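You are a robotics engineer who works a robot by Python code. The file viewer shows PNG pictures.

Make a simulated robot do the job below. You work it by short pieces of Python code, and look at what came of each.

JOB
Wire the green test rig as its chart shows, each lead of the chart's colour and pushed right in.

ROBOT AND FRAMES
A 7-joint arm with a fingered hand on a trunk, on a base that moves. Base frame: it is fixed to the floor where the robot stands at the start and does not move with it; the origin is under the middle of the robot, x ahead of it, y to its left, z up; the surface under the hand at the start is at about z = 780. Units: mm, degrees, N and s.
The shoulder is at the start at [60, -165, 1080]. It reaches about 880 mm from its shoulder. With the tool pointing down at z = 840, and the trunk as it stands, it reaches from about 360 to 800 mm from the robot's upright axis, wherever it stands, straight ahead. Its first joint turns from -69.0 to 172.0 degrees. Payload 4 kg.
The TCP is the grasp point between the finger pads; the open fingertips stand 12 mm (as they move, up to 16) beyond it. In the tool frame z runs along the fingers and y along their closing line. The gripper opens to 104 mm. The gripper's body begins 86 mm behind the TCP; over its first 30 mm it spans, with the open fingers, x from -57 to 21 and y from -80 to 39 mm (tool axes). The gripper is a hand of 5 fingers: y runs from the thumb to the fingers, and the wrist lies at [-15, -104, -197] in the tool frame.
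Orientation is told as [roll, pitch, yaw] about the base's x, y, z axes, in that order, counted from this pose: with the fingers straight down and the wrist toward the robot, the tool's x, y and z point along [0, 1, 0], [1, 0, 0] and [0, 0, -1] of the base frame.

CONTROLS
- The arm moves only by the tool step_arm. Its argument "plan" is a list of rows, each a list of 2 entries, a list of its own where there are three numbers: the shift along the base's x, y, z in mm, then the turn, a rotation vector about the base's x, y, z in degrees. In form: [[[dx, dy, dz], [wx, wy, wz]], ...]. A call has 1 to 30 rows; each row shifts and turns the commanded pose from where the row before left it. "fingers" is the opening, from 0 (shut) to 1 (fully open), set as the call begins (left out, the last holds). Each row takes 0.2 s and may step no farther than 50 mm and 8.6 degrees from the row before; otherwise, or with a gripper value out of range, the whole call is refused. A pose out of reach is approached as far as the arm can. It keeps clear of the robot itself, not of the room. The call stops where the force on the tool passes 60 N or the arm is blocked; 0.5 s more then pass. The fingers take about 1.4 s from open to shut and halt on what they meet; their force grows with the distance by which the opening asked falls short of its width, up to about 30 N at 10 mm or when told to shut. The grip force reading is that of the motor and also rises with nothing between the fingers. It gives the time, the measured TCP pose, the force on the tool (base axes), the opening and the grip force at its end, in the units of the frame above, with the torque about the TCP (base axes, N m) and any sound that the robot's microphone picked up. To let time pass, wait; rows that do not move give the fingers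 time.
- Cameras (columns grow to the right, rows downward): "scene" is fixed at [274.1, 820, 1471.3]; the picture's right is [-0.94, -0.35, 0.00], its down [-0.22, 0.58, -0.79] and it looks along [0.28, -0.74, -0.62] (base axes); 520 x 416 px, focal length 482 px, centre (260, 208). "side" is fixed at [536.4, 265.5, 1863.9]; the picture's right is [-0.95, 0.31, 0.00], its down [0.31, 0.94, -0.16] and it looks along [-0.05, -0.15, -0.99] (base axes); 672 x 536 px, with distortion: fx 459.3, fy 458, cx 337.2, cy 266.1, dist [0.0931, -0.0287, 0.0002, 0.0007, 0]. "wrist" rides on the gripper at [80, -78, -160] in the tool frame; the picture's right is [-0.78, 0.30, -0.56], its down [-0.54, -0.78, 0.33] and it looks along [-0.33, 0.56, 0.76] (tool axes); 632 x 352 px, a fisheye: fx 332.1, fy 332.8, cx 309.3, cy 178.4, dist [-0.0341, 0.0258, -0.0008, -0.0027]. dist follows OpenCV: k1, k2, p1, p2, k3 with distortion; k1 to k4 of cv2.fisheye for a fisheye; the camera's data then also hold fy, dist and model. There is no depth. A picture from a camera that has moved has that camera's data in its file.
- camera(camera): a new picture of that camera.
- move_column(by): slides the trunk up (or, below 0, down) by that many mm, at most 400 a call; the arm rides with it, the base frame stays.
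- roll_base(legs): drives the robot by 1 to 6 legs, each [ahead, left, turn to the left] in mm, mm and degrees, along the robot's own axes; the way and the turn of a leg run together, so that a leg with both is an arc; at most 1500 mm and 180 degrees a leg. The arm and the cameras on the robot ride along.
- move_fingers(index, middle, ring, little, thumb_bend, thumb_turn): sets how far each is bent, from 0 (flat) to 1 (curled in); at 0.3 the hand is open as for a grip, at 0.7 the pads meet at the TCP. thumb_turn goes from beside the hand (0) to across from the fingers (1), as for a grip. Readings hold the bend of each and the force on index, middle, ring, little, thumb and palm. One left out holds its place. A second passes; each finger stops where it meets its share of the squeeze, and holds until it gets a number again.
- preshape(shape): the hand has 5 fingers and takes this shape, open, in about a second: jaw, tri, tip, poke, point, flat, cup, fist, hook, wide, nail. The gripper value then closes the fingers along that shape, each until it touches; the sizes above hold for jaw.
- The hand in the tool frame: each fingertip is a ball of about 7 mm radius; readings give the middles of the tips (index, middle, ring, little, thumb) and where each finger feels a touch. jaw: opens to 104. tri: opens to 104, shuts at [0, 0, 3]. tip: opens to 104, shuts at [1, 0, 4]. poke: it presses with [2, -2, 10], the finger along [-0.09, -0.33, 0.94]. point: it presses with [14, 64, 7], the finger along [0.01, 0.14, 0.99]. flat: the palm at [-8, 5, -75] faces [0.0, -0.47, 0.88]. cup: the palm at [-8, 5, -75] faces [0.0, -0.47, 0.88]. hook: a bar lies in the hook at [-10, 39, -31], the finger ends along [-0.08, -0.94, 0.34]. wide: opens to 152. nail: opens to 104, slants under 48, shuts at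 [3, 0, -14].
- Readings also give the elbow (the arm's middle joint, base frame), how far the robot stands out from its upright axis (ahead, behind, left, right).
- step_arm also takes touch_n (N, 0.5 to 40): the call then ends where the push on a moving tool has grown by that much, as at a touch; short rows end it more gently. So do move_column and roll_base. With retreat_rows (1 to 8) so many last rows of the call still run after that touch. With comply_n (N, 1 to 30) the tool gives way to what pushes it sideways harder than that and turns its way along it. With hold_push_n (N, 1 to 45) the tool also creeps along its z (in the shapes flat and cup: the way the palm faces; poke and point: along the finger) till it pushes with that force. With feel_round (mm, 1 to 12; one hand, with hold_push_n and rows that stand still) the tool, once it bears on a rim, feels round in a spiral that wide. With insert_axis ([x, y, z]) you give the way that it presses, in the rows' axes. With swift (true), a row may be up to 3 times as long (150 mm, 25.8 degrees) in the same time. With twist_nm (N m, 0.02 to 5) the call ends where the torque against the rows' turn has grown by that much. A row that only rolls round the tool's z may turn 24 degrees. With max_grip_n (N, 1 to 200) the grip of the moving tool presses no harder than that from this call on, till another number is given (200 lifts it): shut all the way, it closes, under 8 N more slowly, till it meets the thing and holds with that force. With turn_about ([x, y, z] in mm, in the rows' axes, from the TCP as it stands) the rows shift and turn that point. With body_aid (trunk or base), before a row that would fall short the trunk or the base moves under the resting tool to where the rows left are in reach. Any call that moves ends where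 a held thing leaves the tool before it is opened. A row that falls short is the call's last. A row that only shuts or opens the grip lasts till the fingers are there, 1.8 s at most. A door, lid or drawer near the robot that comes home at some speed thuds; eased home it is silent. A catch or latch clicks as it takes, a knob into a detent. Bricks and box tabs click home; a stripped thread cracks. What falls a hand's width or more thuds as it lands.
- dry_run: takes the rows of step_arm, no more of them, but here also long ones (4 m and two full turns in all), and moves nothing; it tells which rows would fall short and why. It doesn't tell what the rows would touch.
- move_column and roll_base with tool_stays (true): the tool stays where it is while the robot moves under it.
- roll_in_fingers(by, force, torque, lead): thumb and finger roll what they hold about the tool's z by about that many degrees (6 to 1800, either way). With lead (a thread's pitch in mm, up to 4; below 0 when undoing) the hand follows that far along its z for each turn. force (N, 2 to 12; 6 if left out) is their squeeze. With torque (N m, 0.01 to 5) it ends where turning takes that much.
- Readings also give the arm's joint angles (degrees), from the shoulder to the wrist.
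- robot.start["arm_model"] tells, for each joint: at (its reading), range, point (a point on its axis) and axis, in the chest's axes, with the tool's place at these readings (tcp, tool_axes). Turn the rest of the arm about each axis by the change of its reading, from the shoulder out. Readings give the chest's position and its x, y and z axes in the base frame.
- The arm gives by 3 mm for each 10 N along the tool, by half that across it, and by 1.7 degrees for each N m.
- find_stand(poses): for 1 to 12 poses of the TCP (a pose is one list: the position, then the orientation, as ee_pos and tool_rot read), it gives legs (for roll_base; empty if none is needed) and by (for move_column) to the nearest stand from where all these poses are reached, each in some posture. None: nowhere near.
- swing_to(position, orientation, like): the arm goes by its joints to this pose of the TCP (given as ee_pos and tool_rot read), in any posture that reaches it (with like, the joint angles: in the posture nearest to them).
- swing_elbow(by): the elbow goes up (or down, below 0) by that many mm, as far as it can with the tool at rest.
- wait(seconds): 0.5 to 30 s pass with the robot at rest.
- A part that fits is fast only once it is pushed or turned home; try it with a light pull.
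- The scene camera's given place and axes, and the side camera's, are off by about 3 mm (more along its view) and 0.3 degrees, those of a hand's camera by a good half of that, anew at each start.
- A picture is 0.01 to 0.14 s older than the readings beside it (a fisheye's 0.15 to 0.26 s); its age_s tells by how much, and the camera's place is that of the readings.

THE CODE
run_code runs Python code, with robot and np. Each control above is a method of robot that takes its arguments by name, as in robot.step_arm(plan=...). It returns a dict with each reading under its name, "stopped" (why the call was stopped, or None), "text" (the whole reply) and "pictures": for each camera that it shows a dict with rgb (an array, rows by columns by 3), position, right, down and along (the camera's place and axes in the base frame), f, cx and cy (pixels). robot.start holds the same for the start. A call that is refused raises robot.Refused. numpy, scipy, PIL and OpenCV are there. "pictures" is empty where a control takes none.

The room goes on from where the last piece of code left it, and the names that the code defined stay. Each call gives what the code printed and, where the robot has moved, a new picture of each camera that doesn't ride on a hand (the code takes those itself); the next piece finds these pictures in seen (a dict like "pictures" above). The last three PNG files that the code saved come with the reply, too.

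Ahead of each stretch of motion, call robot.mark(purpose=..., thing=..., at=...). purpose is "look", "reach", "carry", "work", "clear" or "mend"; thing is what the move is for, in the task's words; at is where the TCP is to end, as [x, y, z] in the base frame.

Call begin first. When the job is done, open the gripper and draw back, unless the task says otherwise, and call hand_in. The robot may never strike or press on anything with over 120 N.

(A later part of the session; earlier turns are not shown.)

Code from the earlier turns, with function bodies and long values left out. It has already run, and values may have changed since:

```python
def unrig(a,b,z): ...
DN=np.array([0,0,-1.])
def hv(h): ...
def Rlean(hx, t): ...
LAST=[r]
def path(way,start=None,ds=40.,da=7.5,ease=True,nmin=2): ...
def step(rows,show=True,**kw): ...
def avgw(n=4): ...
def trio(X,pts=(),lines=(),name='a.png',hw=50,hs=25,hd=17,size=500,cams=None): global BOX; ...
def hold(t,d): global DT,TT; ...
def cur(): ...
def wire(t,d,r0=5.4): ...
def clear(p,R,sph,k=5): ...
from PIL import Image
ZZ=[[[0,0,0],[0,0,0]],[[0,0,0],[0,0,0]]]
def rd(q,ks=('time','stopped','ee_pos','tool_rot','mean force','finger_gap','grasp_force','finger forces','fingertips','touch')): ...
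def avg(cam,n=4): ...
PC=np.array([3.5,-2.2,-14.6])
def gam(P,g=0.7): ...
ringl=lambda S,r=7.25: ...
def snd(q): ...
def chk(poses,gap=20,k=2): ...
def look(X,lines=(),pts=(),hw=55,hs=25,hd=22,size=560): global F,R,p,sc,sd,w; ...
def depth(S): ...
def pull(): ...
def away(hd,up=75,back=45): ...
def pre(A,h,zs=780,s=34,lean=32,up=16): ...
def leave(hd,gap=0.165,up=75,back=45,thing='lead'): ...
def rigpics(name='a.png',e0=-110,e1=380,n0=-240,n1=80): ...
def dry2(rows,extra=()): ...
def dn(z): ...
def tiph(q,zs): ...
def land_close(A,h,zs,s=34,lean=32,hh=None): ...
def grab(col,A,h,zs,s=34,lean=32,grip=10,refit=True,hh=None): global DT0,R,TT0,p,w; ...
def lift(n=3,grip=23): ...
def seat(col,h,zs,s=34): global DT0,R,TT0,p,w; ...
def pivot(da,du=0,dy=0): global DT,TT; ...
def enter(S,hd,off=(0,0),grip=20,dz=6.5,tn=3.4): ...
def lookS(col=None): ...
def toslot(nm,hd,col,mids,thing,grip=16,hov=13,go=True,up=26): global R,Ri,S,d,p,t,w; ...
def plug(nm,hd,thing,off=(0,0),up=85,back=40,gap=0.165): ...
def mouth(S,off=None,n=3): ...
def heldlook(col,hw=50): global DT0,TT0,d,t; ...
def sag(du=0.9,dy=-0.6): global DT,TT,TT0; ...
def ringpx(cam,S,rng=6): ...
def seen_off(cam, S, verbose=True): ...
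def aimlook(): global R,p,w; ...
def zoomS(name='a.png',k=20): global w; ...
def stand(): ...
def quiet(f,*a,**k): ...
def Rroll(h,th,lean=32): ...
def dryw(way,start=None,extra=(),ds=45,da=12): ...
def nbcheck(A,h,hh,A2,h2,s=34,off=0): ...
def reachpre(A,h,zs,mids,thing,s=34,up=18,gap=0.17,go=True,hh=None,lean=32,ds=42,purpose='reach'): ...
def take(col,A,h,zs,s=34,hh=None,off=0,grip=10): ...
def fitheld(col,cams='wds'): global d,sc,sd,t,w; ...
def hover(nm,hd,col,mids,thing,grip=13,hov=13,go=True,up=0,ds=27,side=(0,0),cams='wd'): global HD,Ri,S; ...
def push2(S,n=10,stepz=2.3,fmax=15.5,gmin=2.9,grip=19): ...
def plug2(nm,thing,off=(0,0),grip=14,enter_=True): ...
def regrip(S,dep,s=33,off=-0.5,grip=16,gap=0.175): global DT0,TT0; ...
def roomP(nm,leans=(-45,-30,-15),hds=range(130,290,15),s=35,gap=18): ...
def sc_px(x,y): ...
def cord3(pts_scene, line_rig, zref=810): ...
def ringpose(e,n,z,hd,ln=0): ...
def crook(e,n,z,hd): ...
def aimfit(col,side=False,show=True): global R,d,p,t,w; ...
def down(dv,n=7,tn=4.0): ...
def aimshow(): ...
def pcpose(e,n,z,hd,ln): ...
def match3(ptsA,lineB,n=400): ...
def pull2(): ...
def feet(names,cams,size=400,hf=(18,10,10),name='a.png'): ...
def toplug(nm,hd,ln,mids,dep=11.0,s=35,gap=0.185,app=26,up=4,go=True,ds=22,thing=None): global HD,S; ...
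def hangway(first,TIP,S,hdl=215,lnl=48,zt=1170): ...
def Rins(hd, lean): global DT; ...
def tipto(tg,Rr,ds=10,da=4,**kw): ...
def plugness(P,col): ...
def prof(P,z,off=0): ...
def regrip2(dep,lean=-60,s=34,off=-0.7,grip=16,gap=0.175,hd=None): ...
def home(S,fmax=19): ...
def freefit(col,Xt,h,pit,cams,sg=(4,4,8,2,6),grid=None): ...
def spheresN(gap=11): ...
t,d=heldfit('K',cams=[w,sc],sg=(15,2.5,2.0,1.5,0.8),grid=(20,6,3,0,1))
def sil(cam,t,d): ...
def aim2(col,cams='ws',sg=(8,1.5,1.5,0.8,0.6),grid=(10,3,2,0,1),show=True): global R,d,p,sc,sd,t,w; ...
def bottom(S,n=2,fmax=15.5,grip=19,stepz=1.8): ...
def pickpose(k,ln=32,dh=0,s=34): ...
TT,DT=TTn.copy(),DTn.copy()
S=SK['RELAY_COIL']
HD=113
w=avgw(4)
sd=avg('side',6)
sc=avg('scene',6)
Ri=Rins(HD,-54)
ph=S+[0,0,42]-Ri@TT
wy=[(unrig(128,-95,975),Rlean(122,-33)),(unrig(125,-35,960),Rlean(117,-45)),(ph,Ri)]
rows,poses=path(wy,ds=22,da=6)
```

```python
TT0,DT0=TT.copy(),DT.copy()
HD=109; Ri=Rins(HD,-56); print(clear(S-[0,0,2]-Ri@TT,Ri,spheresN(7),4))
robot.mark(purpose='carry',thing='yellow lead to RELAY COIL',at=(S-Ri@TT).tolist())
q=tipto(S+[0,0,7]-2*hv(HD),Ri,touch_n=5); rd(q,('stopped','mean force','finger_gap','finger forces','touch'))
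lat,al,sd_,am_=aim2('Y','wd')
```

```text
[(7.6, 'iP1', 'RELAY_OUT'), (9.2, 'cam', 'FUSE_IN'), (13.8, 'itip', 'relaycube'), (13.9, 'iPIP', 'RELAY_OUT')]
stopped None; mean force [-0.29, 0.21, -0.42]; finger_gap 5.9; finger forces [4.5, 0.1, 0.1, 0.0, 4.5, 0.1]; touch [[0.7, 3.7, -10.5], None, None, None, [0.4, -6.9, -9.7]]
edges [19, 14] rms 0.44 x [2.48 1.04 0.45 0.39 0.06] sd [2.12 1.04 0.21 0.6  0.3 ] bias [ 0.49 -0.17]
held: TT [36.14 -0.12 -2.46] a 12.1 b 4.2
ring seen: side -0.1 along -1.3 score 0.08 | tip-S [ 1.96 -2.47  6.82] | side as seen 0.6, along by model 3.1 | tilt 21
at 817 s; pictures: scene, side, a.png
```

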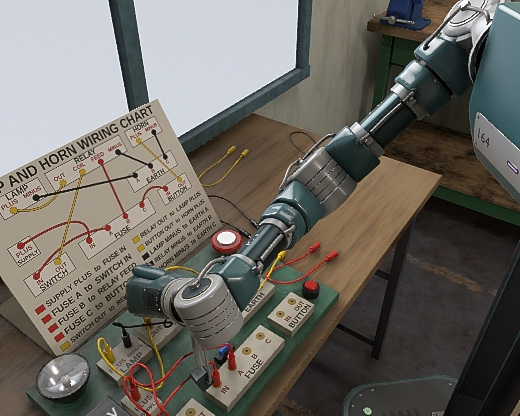

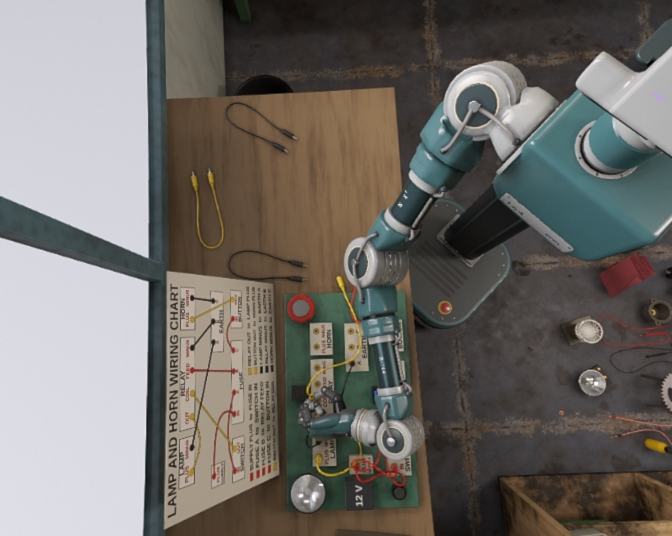

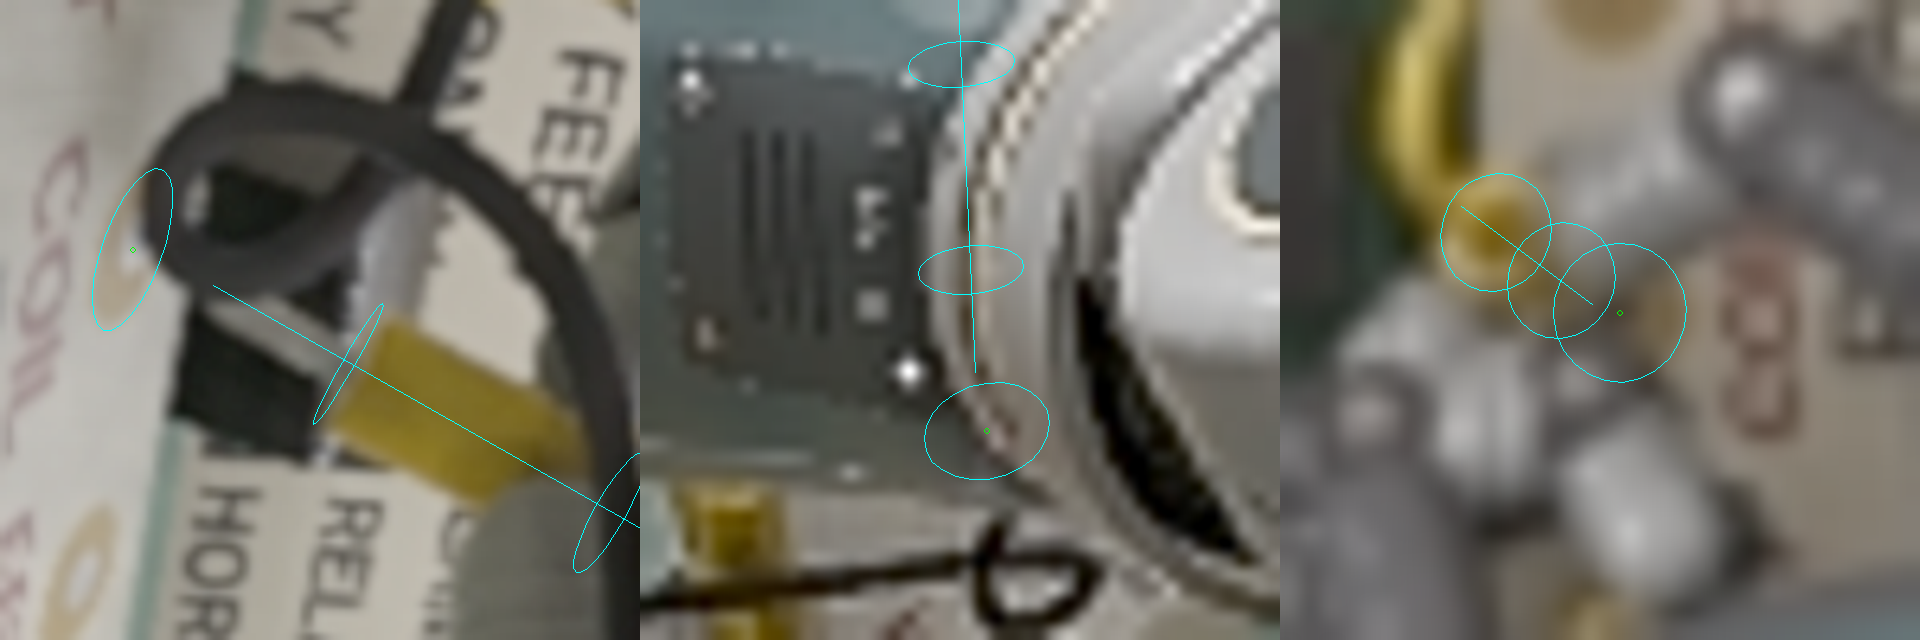

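```python
robot.mark(purpose='work',thing='yellow lead plug into RELAY COIL',at=(S+[0,0,20]-cur()[1]@PC).tolist())
dv=2.0*hv(HD)
q=step([[(dv+[0,0,-3.4]).tolist(),[0,0,0]]]+dn(0.85)*9+ZZ,touch_n=2.0,show=False); rd(q,('stopped','mean force','wrist_force','finger_gap','finger forces')); print('depth %.1f'%depth(S))
sd=avg('side',8); trio(S+[0,0,20],lines=[ringl(S)],hw=55,hs=14,size=700,cams=(gam(avgw(4),0.6),gam(sd,0.8)),name='b.png')
zoomS()
```

```text
stopped stopped in row 10: the force on the tool changed by as much as was asked; the commanded pose now lies on the row's line, as far along as the tool got; mean force None; wrist_force [-0.6, 1.7, 1.3]; finger_gap 6.0; finger forces [5.0, 0.0, 0.0, 0.0, 5.4, 0.0]
depth 3.7
at 819 s; pictures: scene, side, b.png, a.png
```

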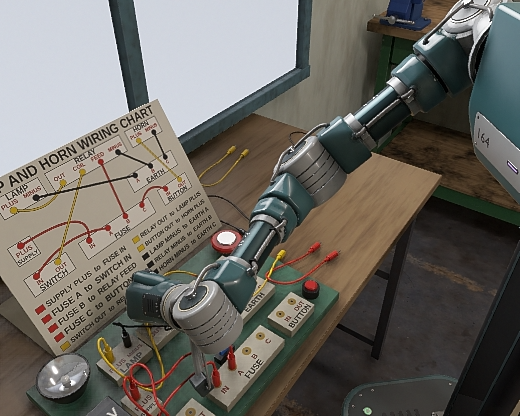

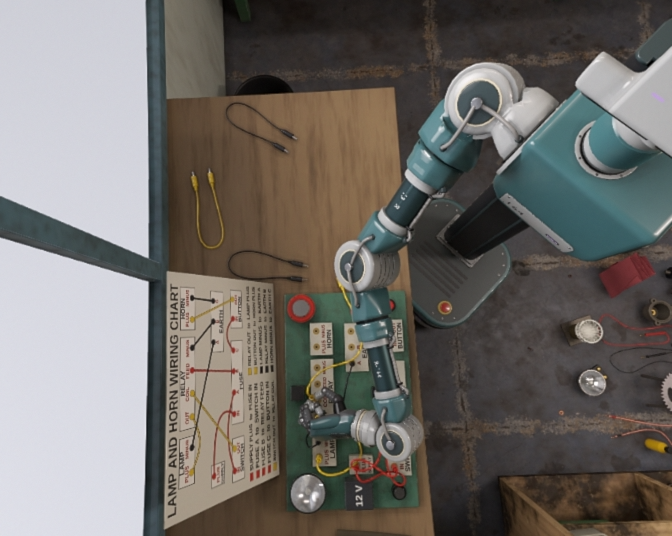

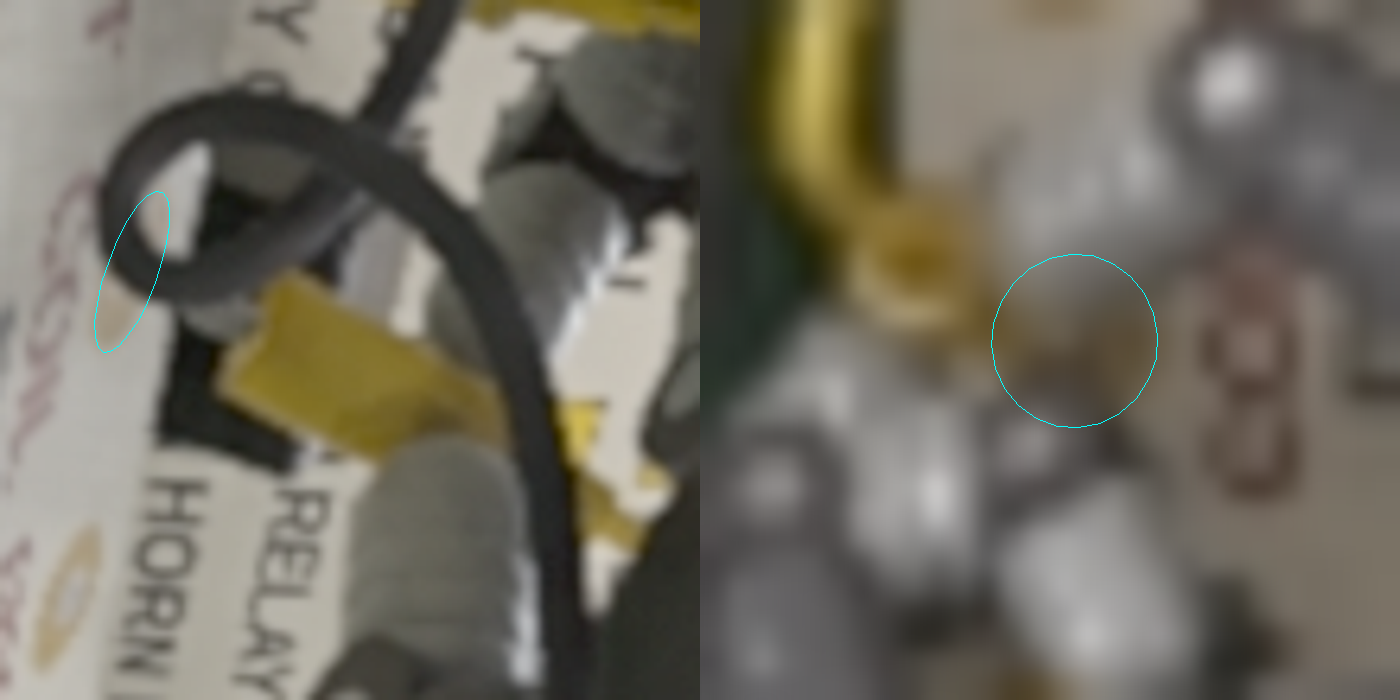

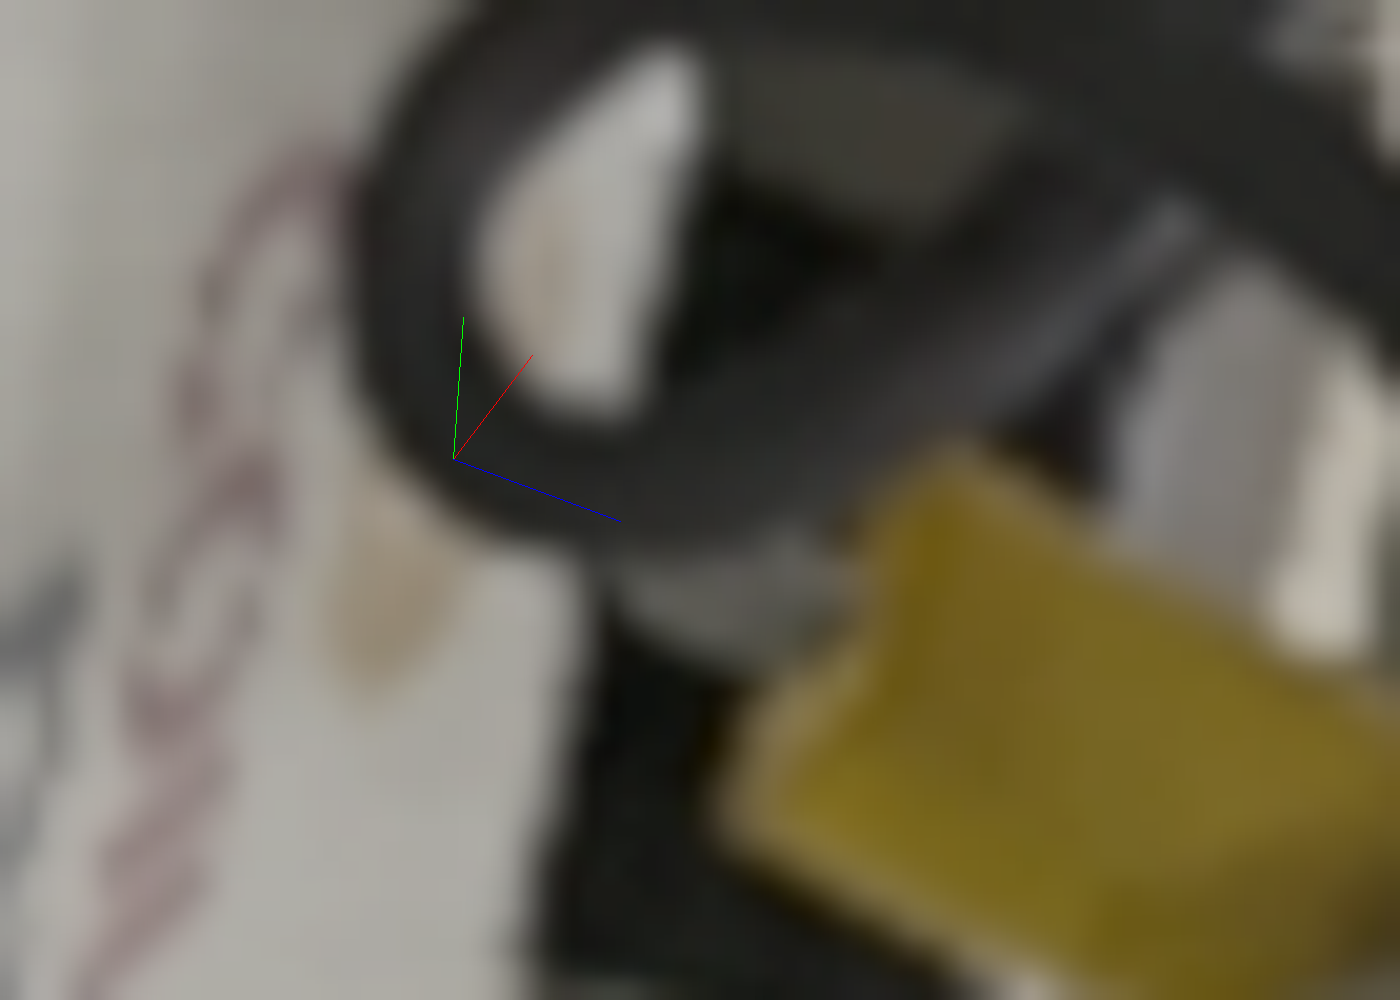

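```python
p,R=cur(); G=p+R@PC; print('PC-S near %.1f idx %.1f up %.1f'%((G-S)@hv(HD),(G-S)@hv(HD-90),G[2]-S[2]))
dv=np.r_[(S-G)[:2],0]+3.6*hv(HD); print(dv)
q=step([[[0,0,-0.6],[0,0,0]]]+[[((dv+[0,0,-0.8])/7).tolist(),[0,0,0]]]*7+ZZ,touch_n=6,show=False); rd(q,('stopped','mean force','finger_gap','finger forces','touch'))
sd=avg('side',8); trio(S+[0,0,20],lines=[ringl(S)]+wire(S-[0,0,5],DN,6),hw=55,hs=14,size=700,cams=(gam(avgw(4),0.6),gam(sd,0.8)))
```

```text
PC-S near -8.0 idx 2.2 up 30.3
[-5.8  10.23  0.  ]
stopped None; mean force [0.93, -0.05, 2.04]; finger_gap 5.6; finger forces [6.2, 0.0, 0.0, 0.0, 5.7, 0.1]; touch [[4.5, 5.8, -7.7], None, None, None, [-0.1, -7.2, -10.0]]
at 823 s; pictures: scene, side, a.png
```

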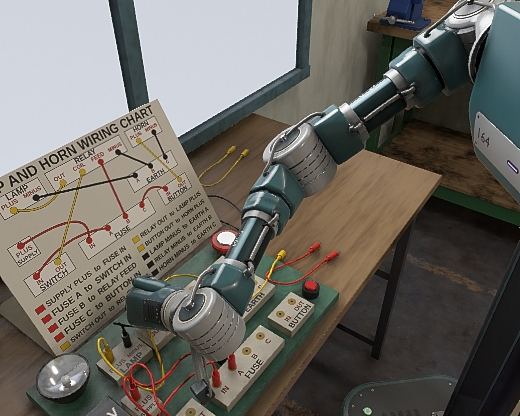

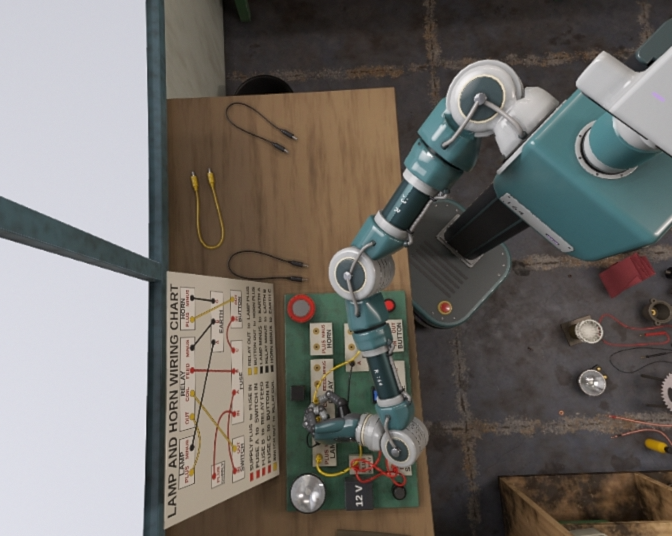

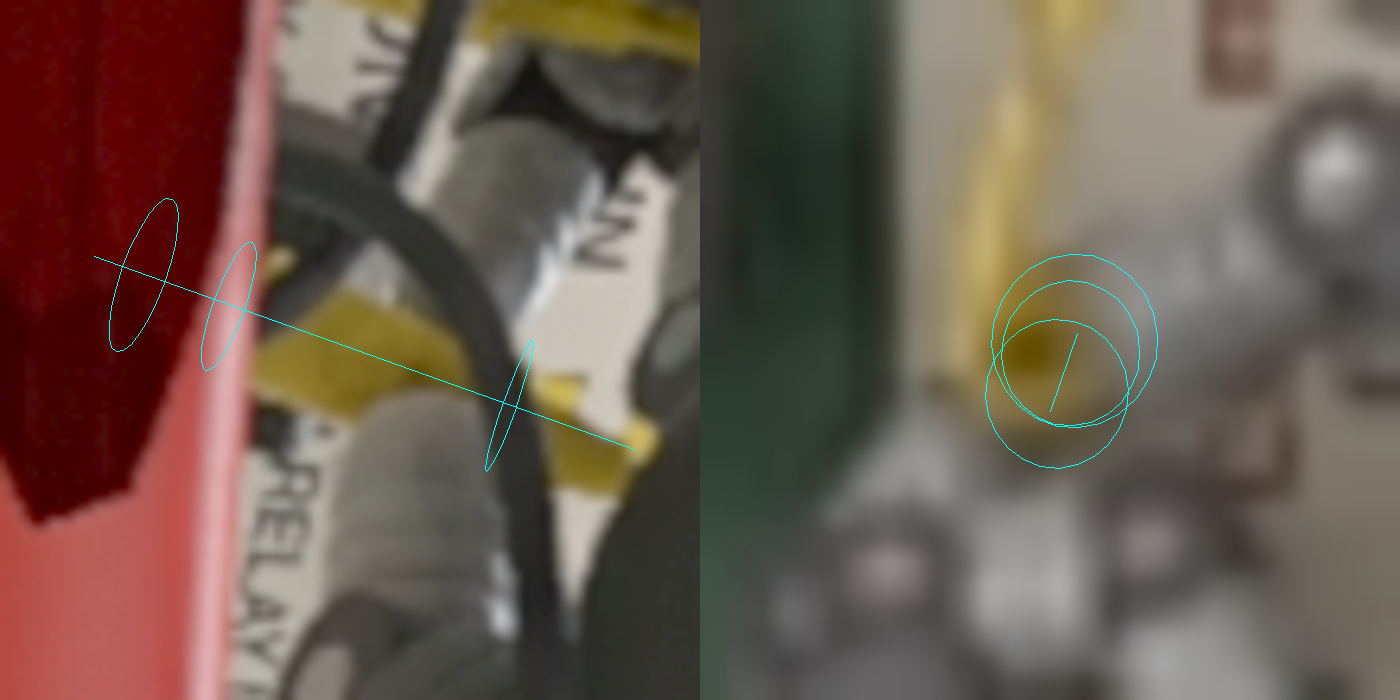

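```python
hold(S-[0,0,3.5],DN)
q=step([[(1.3*hv(HD-8)+[0,0,-0.8]).tolist(),[0,0,0]]]*2+ZZ,show=False,max_grip_n=14); print('%.1f'%depth(S),q['mean force'],q['finger_gap'],q['finger forces'])
for i in range(4):
    f=np.array(q['mean force'])
    if f[2]>6.5 or q['finger_gap']<3.5: break
    q=step(dn(1.6)+ZZ,show=False); print('%.1f'%depth(S),q['mean force'],q['finger_gap'],q['finger forces'])
sd=avg('side',8); trio(S+[0,0,20],lines=[ringl(S)]+wire(S-[0,0,7],DN,6),hw=55,hs=14,size=700,cams=(gam(avgw(4),0.6),gam(sd,0.8)))
```

```text
3.6 [-0.1, -0.72, 2.19] 5.2 [9.1, 0.0, 0.0, 0.0, 9.4, 0.0]
5.3 [1.13, -0.14, 4.79] 5.2 [12.5, 0.0, 0.0, 0.0, 12.8, 0.0]
7.0 [0.62, -0.62, 5.7] 5.1 [12.2, 0.0, 0.0, 0.0, 13.0, 0.0]
7.4 [1.35, -0.65, 7.2] 5.2 [12.5, 0.0, 0.0, 0.1, 12.8, 0.0]
at 828 s; pictures: scene, side, a.png
```

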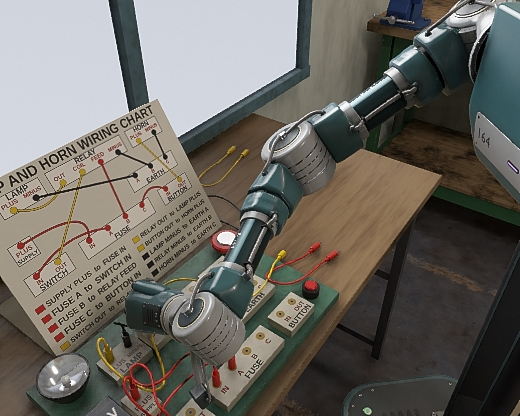

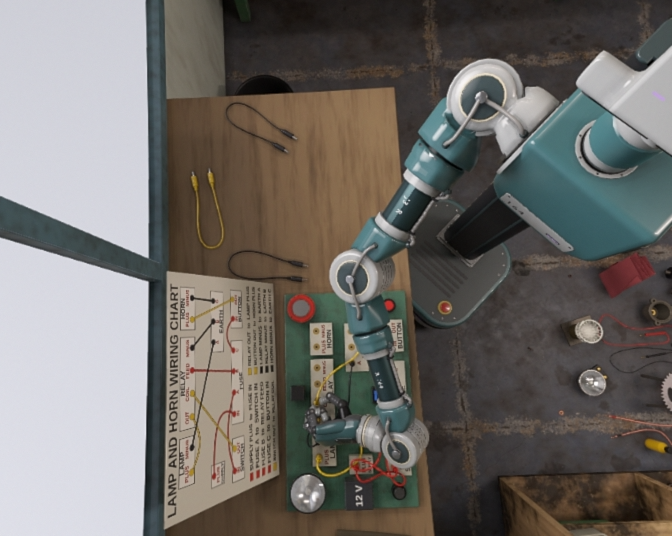

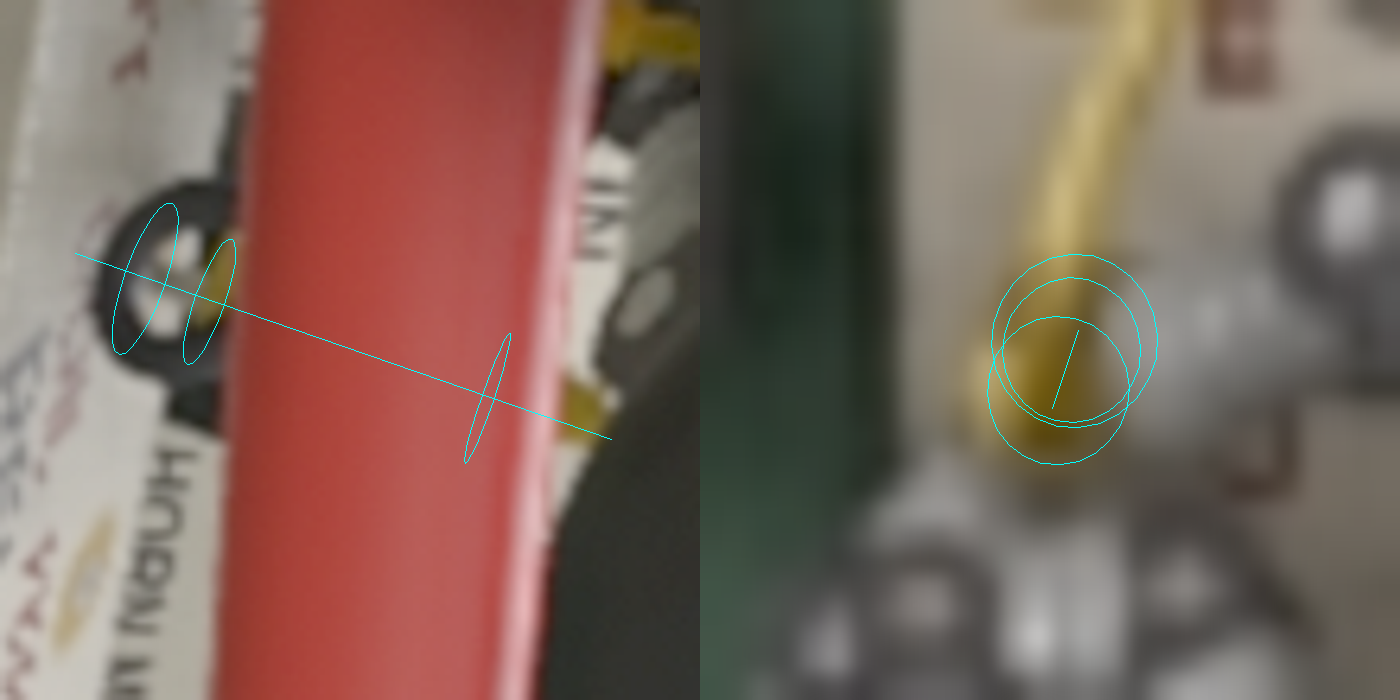

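```python
Rr=Rlean(HD,-55); print(clear(S+[0,0,22.5]-Rr@PC,Rr,spheresN(6),4))
q=regrip2(7.0,lean=-55,s=35.5,off=-0.5)
if q['finger_gap']>3.8: r_=home(S)
sd=avg('side',8); trio(S+[0,0,16],lines=[ringl(S)]+wire(S-[0,0,13.4],DN,6),hw=55,hs=14,size=700,cams=(gam(avgw(4),0.6),gam(sd,0.8))); rd(LAST[0],('finger forces','touch'))
```

```text
[(6.4, 'iP1', 'RELAY_OUT'), (7.3, 'mDIP', 'RELAY_OUT'), (7.9, 'iPIP', 'RELAY_OUT'), (9.0, 'iMCP', 'LAMP_MINUS')]
shift [ 1.61 -5.21  1.72]
wrist_force [-0.3, -0.4, 0.3]; finger forces [0.1, 0.0, 0.0, 0.1, 0.0, 0.0]; touch None
mean force [0.47, 0.17, 0.27]; finger_gap 5.1; grasp_force 15.8; finger forces [15.2, 0.0, 0.0, 0.1, 14.9, 0.0]; touch [[3.4, 4.8, -13.6], None, None, None, [2.9, -7.0, -16.3]]
  depth 8.6 [1.22, 0.97, 3.19] 5.1 19.1 18.2 []
  depth 8.1 [1.41, 0.1, 5.24] 5.1 19.7 18.4 []
  depth 11.2 [0.14, 0.43, 7.55] 5.3 19.8 19.9 []
  depth 11.5 [0.45, -0.45, 11.53] 5.7 20.3 20.8 []
  depth 11.1 [-0.02, -0.34, 14.24] 5.8 20.3 21.5 []
  depth 15.0 [0.45, 0.21, 16.23] 6.1 21.1 21.9 []
  depth 14.7 [-0.7, -0.25, 18.68] 6.1 20.5 23.8 []
  depth 16.2 [0.02, -0.9, 20.51] 6.2 21.2 23.4 []
force
finger forces [21.2, 0.1, 0.1, 0.1, 23.4, 0.0]; touch [[3.8, 5.1, -14.1], None, None, None, [-0.5, -7.4, -17.4]]
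at 840 s; pictures: scene, side, a.png
```

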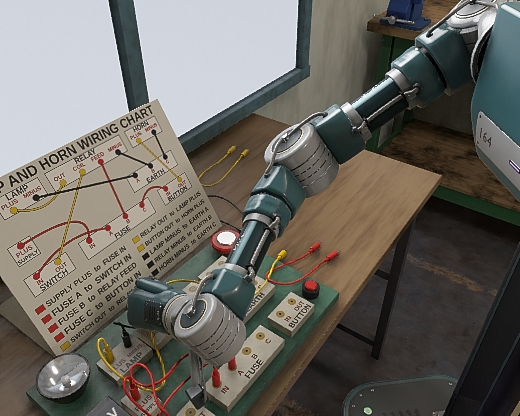

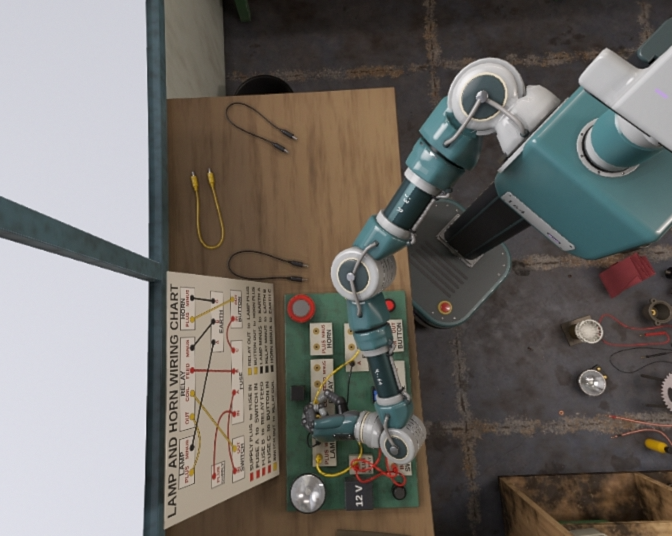

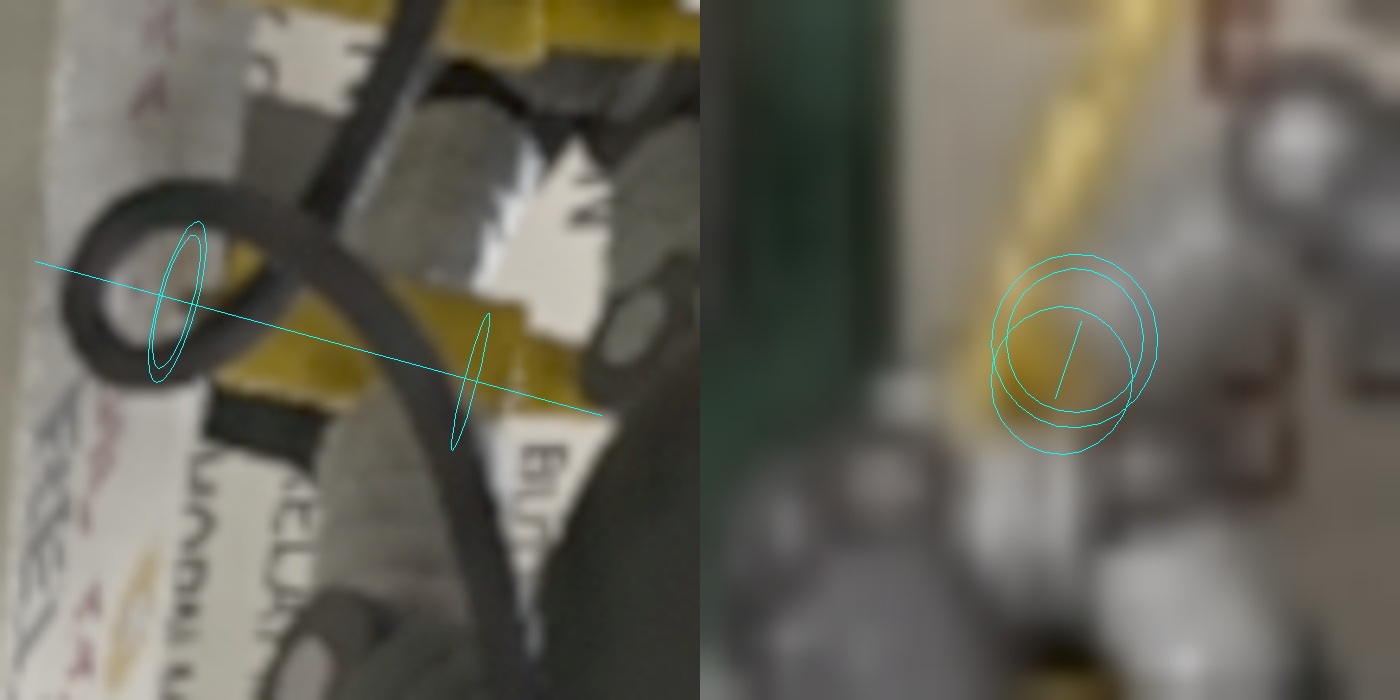

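```python
import inspect
look(S+[0,0,16],hw=66,hs=30,hd=28,size=640,lines=wire(S-[0,0,13.4],DN,6))
```

```text
at 840 s; pictures: a.png
```

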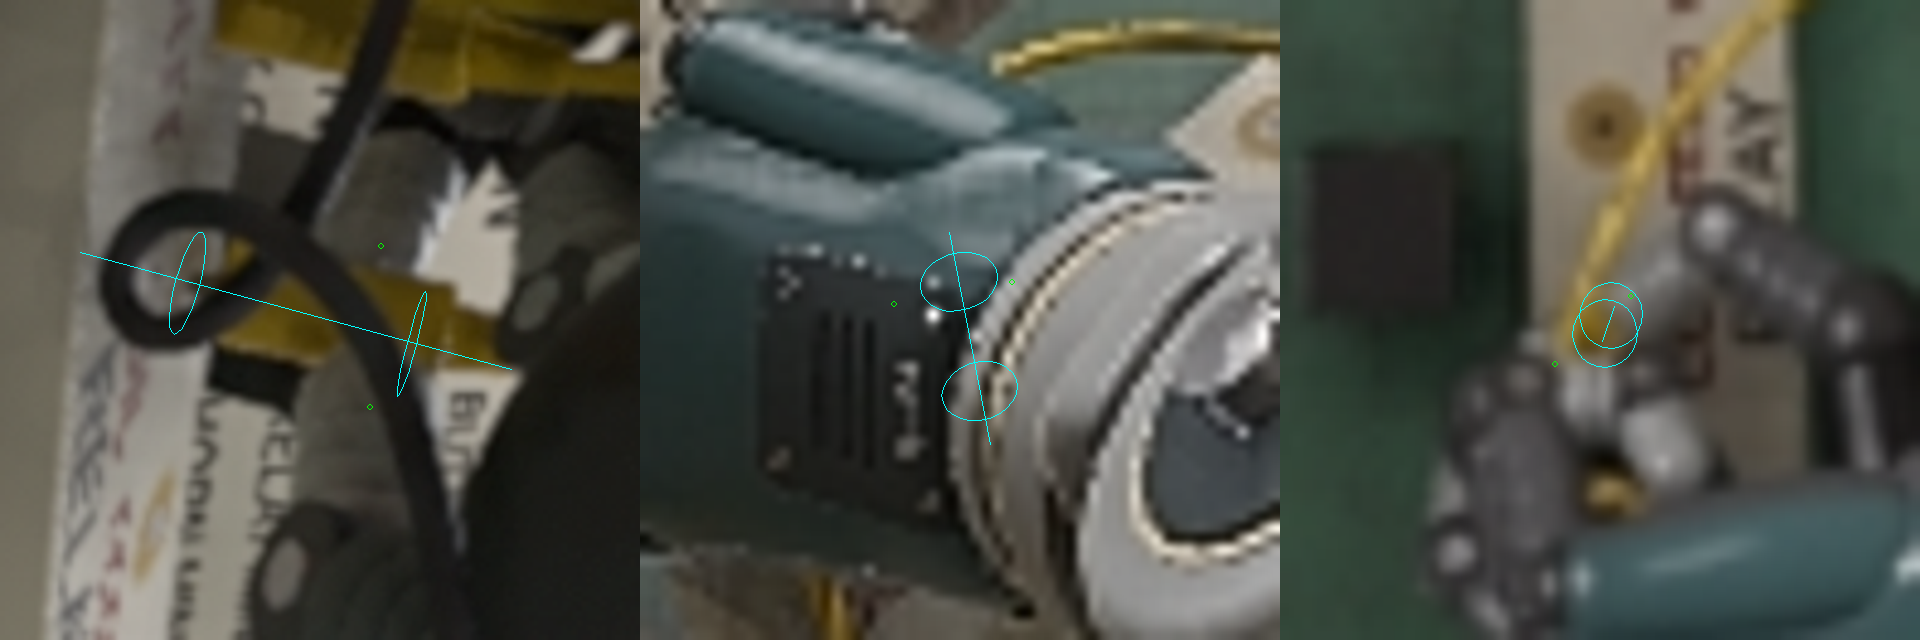

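```python
q=robot.wait(seconds=0.5); LAST[0]=q; rd(q); print(q['wrist_torque'])
p,R=cur()
for c in (q['touch'][0],q['touch'][4]):
    X=p+R@np.array(c)-S; print('contact near %.1f index %.1f up %.1f'%(X@hv(HD),X@hv(HD-90),X[2]))
for c in (q['fingertips'][0],q['fingertips'][4]):
    X=p+R@np.array(c)-S; print('tip near %.1f index %.1f up %.1f'%(X@hv(HD),X@hv(HD-90),X[2]))
f=np.array(q['mean force']); T=np.array(q['wrist_torque']); M=T-np.cross((S-p)/1000,f); print('moment about the mouth',M, 'line of action near %.1f index %.1f'%((np.array([-M[1],M[0],0])/f[2]*1000)@hv(HD),(np.array([-M[1],M[0],0])/f[2]*1000)@hv(HD-90)))
print(PC,S,p)
```

```text
time 840.3; stopped None; ee_pos [626.9, 362.5, 833.6]; tool_rot [-54.5, -0.6, 18.8]; mean force [-0.04, -1.42, 19.96]; finger_gap 6.1; grasp_force 19.8; finger forces [21.2, 0.0, 0.1, 0.0, 23.2, 0.1]; fingertips [[3.6, 7.8, -14.9], [-9.0, -2.8, -59.4], [-25.2, -4.5, -65.4], [-37.0, -6.2, -70.4], [-0.9, -11.2, -16.3]]; touch [[4.2, 4.5, -14.1], None, None, None, [0.3, -6.7, -17.0]]
[0.33, 0.02, 0.01]
contact near -1.1 index 8.1 up 18.1
contact near -1.0 index -3.1 up 22.8
tip near -0.8 index 11.4 up 19.1
tip near -2.2 index -7.6 up 23.3
moment about the mouth [ 0.09 -0.15 -0.  ] line of action near 1.8 index 8.4
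[  3.5  -2.2 -14.6] [618.96 375.33 819.55] [627.29 362.3  832.83]
at 840 s; pictures: scene, side
```

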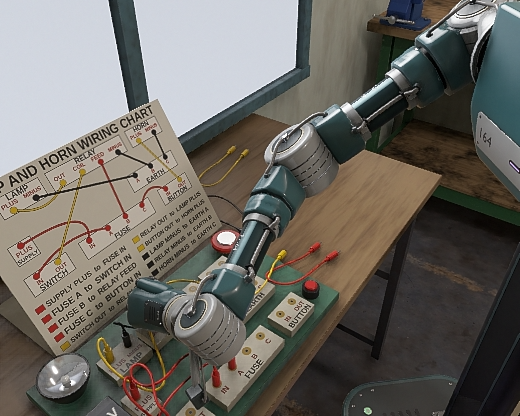

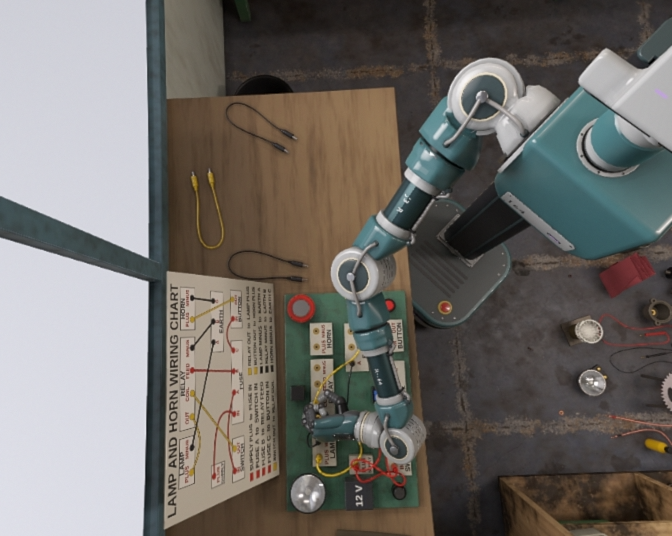

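```python
robot.mark(purpose='work',thing='yellow plug in RELAY COIL',at=(p+[0,0,-4]).tolist())
sh=2.2*hv(HD+90)+1.0*hv(HD)
q=step([[(sh/2+[0,0,1.5]).tolist(),[0,0,0]]]*2+ZZ,show=False,max_grip_n=20)
def lineact(q):
    p,R=cur(); f=np.array(q['mean force']); T=np.array(q['wrist_torque']); M=T-np.cross((S-p)/1000,f); L=np.array([-M[1],M[0],0])/max(f[2],1)*1000
    cs=[p+R@np.array(c)-S for c in (q['touch'][0],q['touch'][4]) if c is not None]; X=np.mean(cs,0)
    print('F',q['mean force'],'gap',q['finger_gap'],'line near %.1f index %.1f | pinch near %.1f index %.1f up %.1f | depth %.1f'%(L@hv(HD),L@hv(HD-90),X@hv(HD),X@hv(HD-90),X[2],depth(S)),snd(q))
lineact(q)
if not snd(q):
    for i in range(2):
        q=step(dn(1.8)+ZZ,show=False,max_grip_n=20); lineact(q)
        if snd(q) or q['mean force'][2]>19: break
```

```text
F [2.75, -0.41, 13.07] gap 6.1 line near 5.1 index 5.3 | pinch near 0.8 index 2.5 up 21.5 | depth 16.4 []
F [2.9, -0.82, 13.98] gap 6.1 line near 5.7 index 10.2 | pinch near 0.5 index 2.6 up 21.3 | depth 16.5 []
F [3.02, -0.1, 11.41] gap 6.0 line near 5.0 index 7.9 | pinch near -0.4 index 2.2 up 18.3 | depth 19.6 [('heard', 'snap')]
at 843 s; pictures: scene, side
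```

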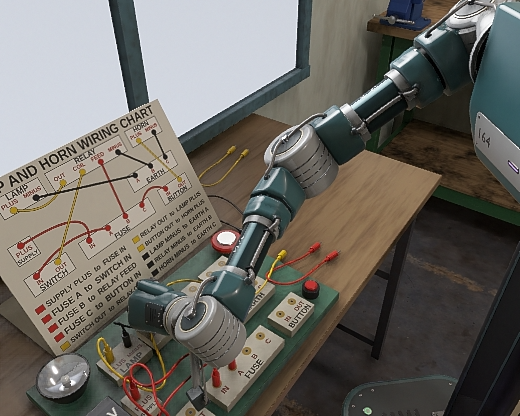

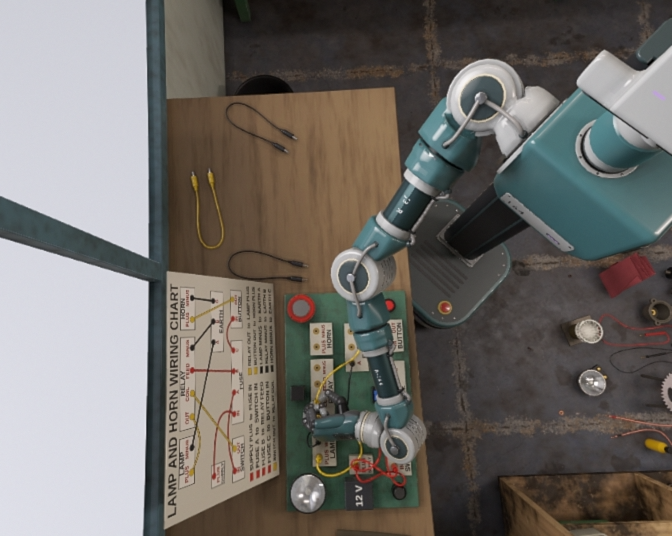

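```python
q=step([[[0.8,0,-1.8],[0,0,0]]]+ZZ,show=False,max_grip_n=20); lineact(q)
if q['mean force'][2]<15:
    q=step([[[0.4,0,-1.8],[0,0,0]]]+ZZ,show=False,max_grip_n=20); lineact(q)
q=pull2()
look(S+[0,0,12],hw=50,hs=30,hd=28,size=640,lines=wire(S-[0,0,13.4],DN,6))
```

```text
F [0.41, -1.96, 16.41] gap 6.1 line near 3.7 index 7.2 | pinch near 0.8 index 2.0 up 16.4 | depth 21.2 []
pull [0.24, 0.35, -3.45] 5.0 depth 14.9 []
at 847 s; pictures: scene, side, a.png
```

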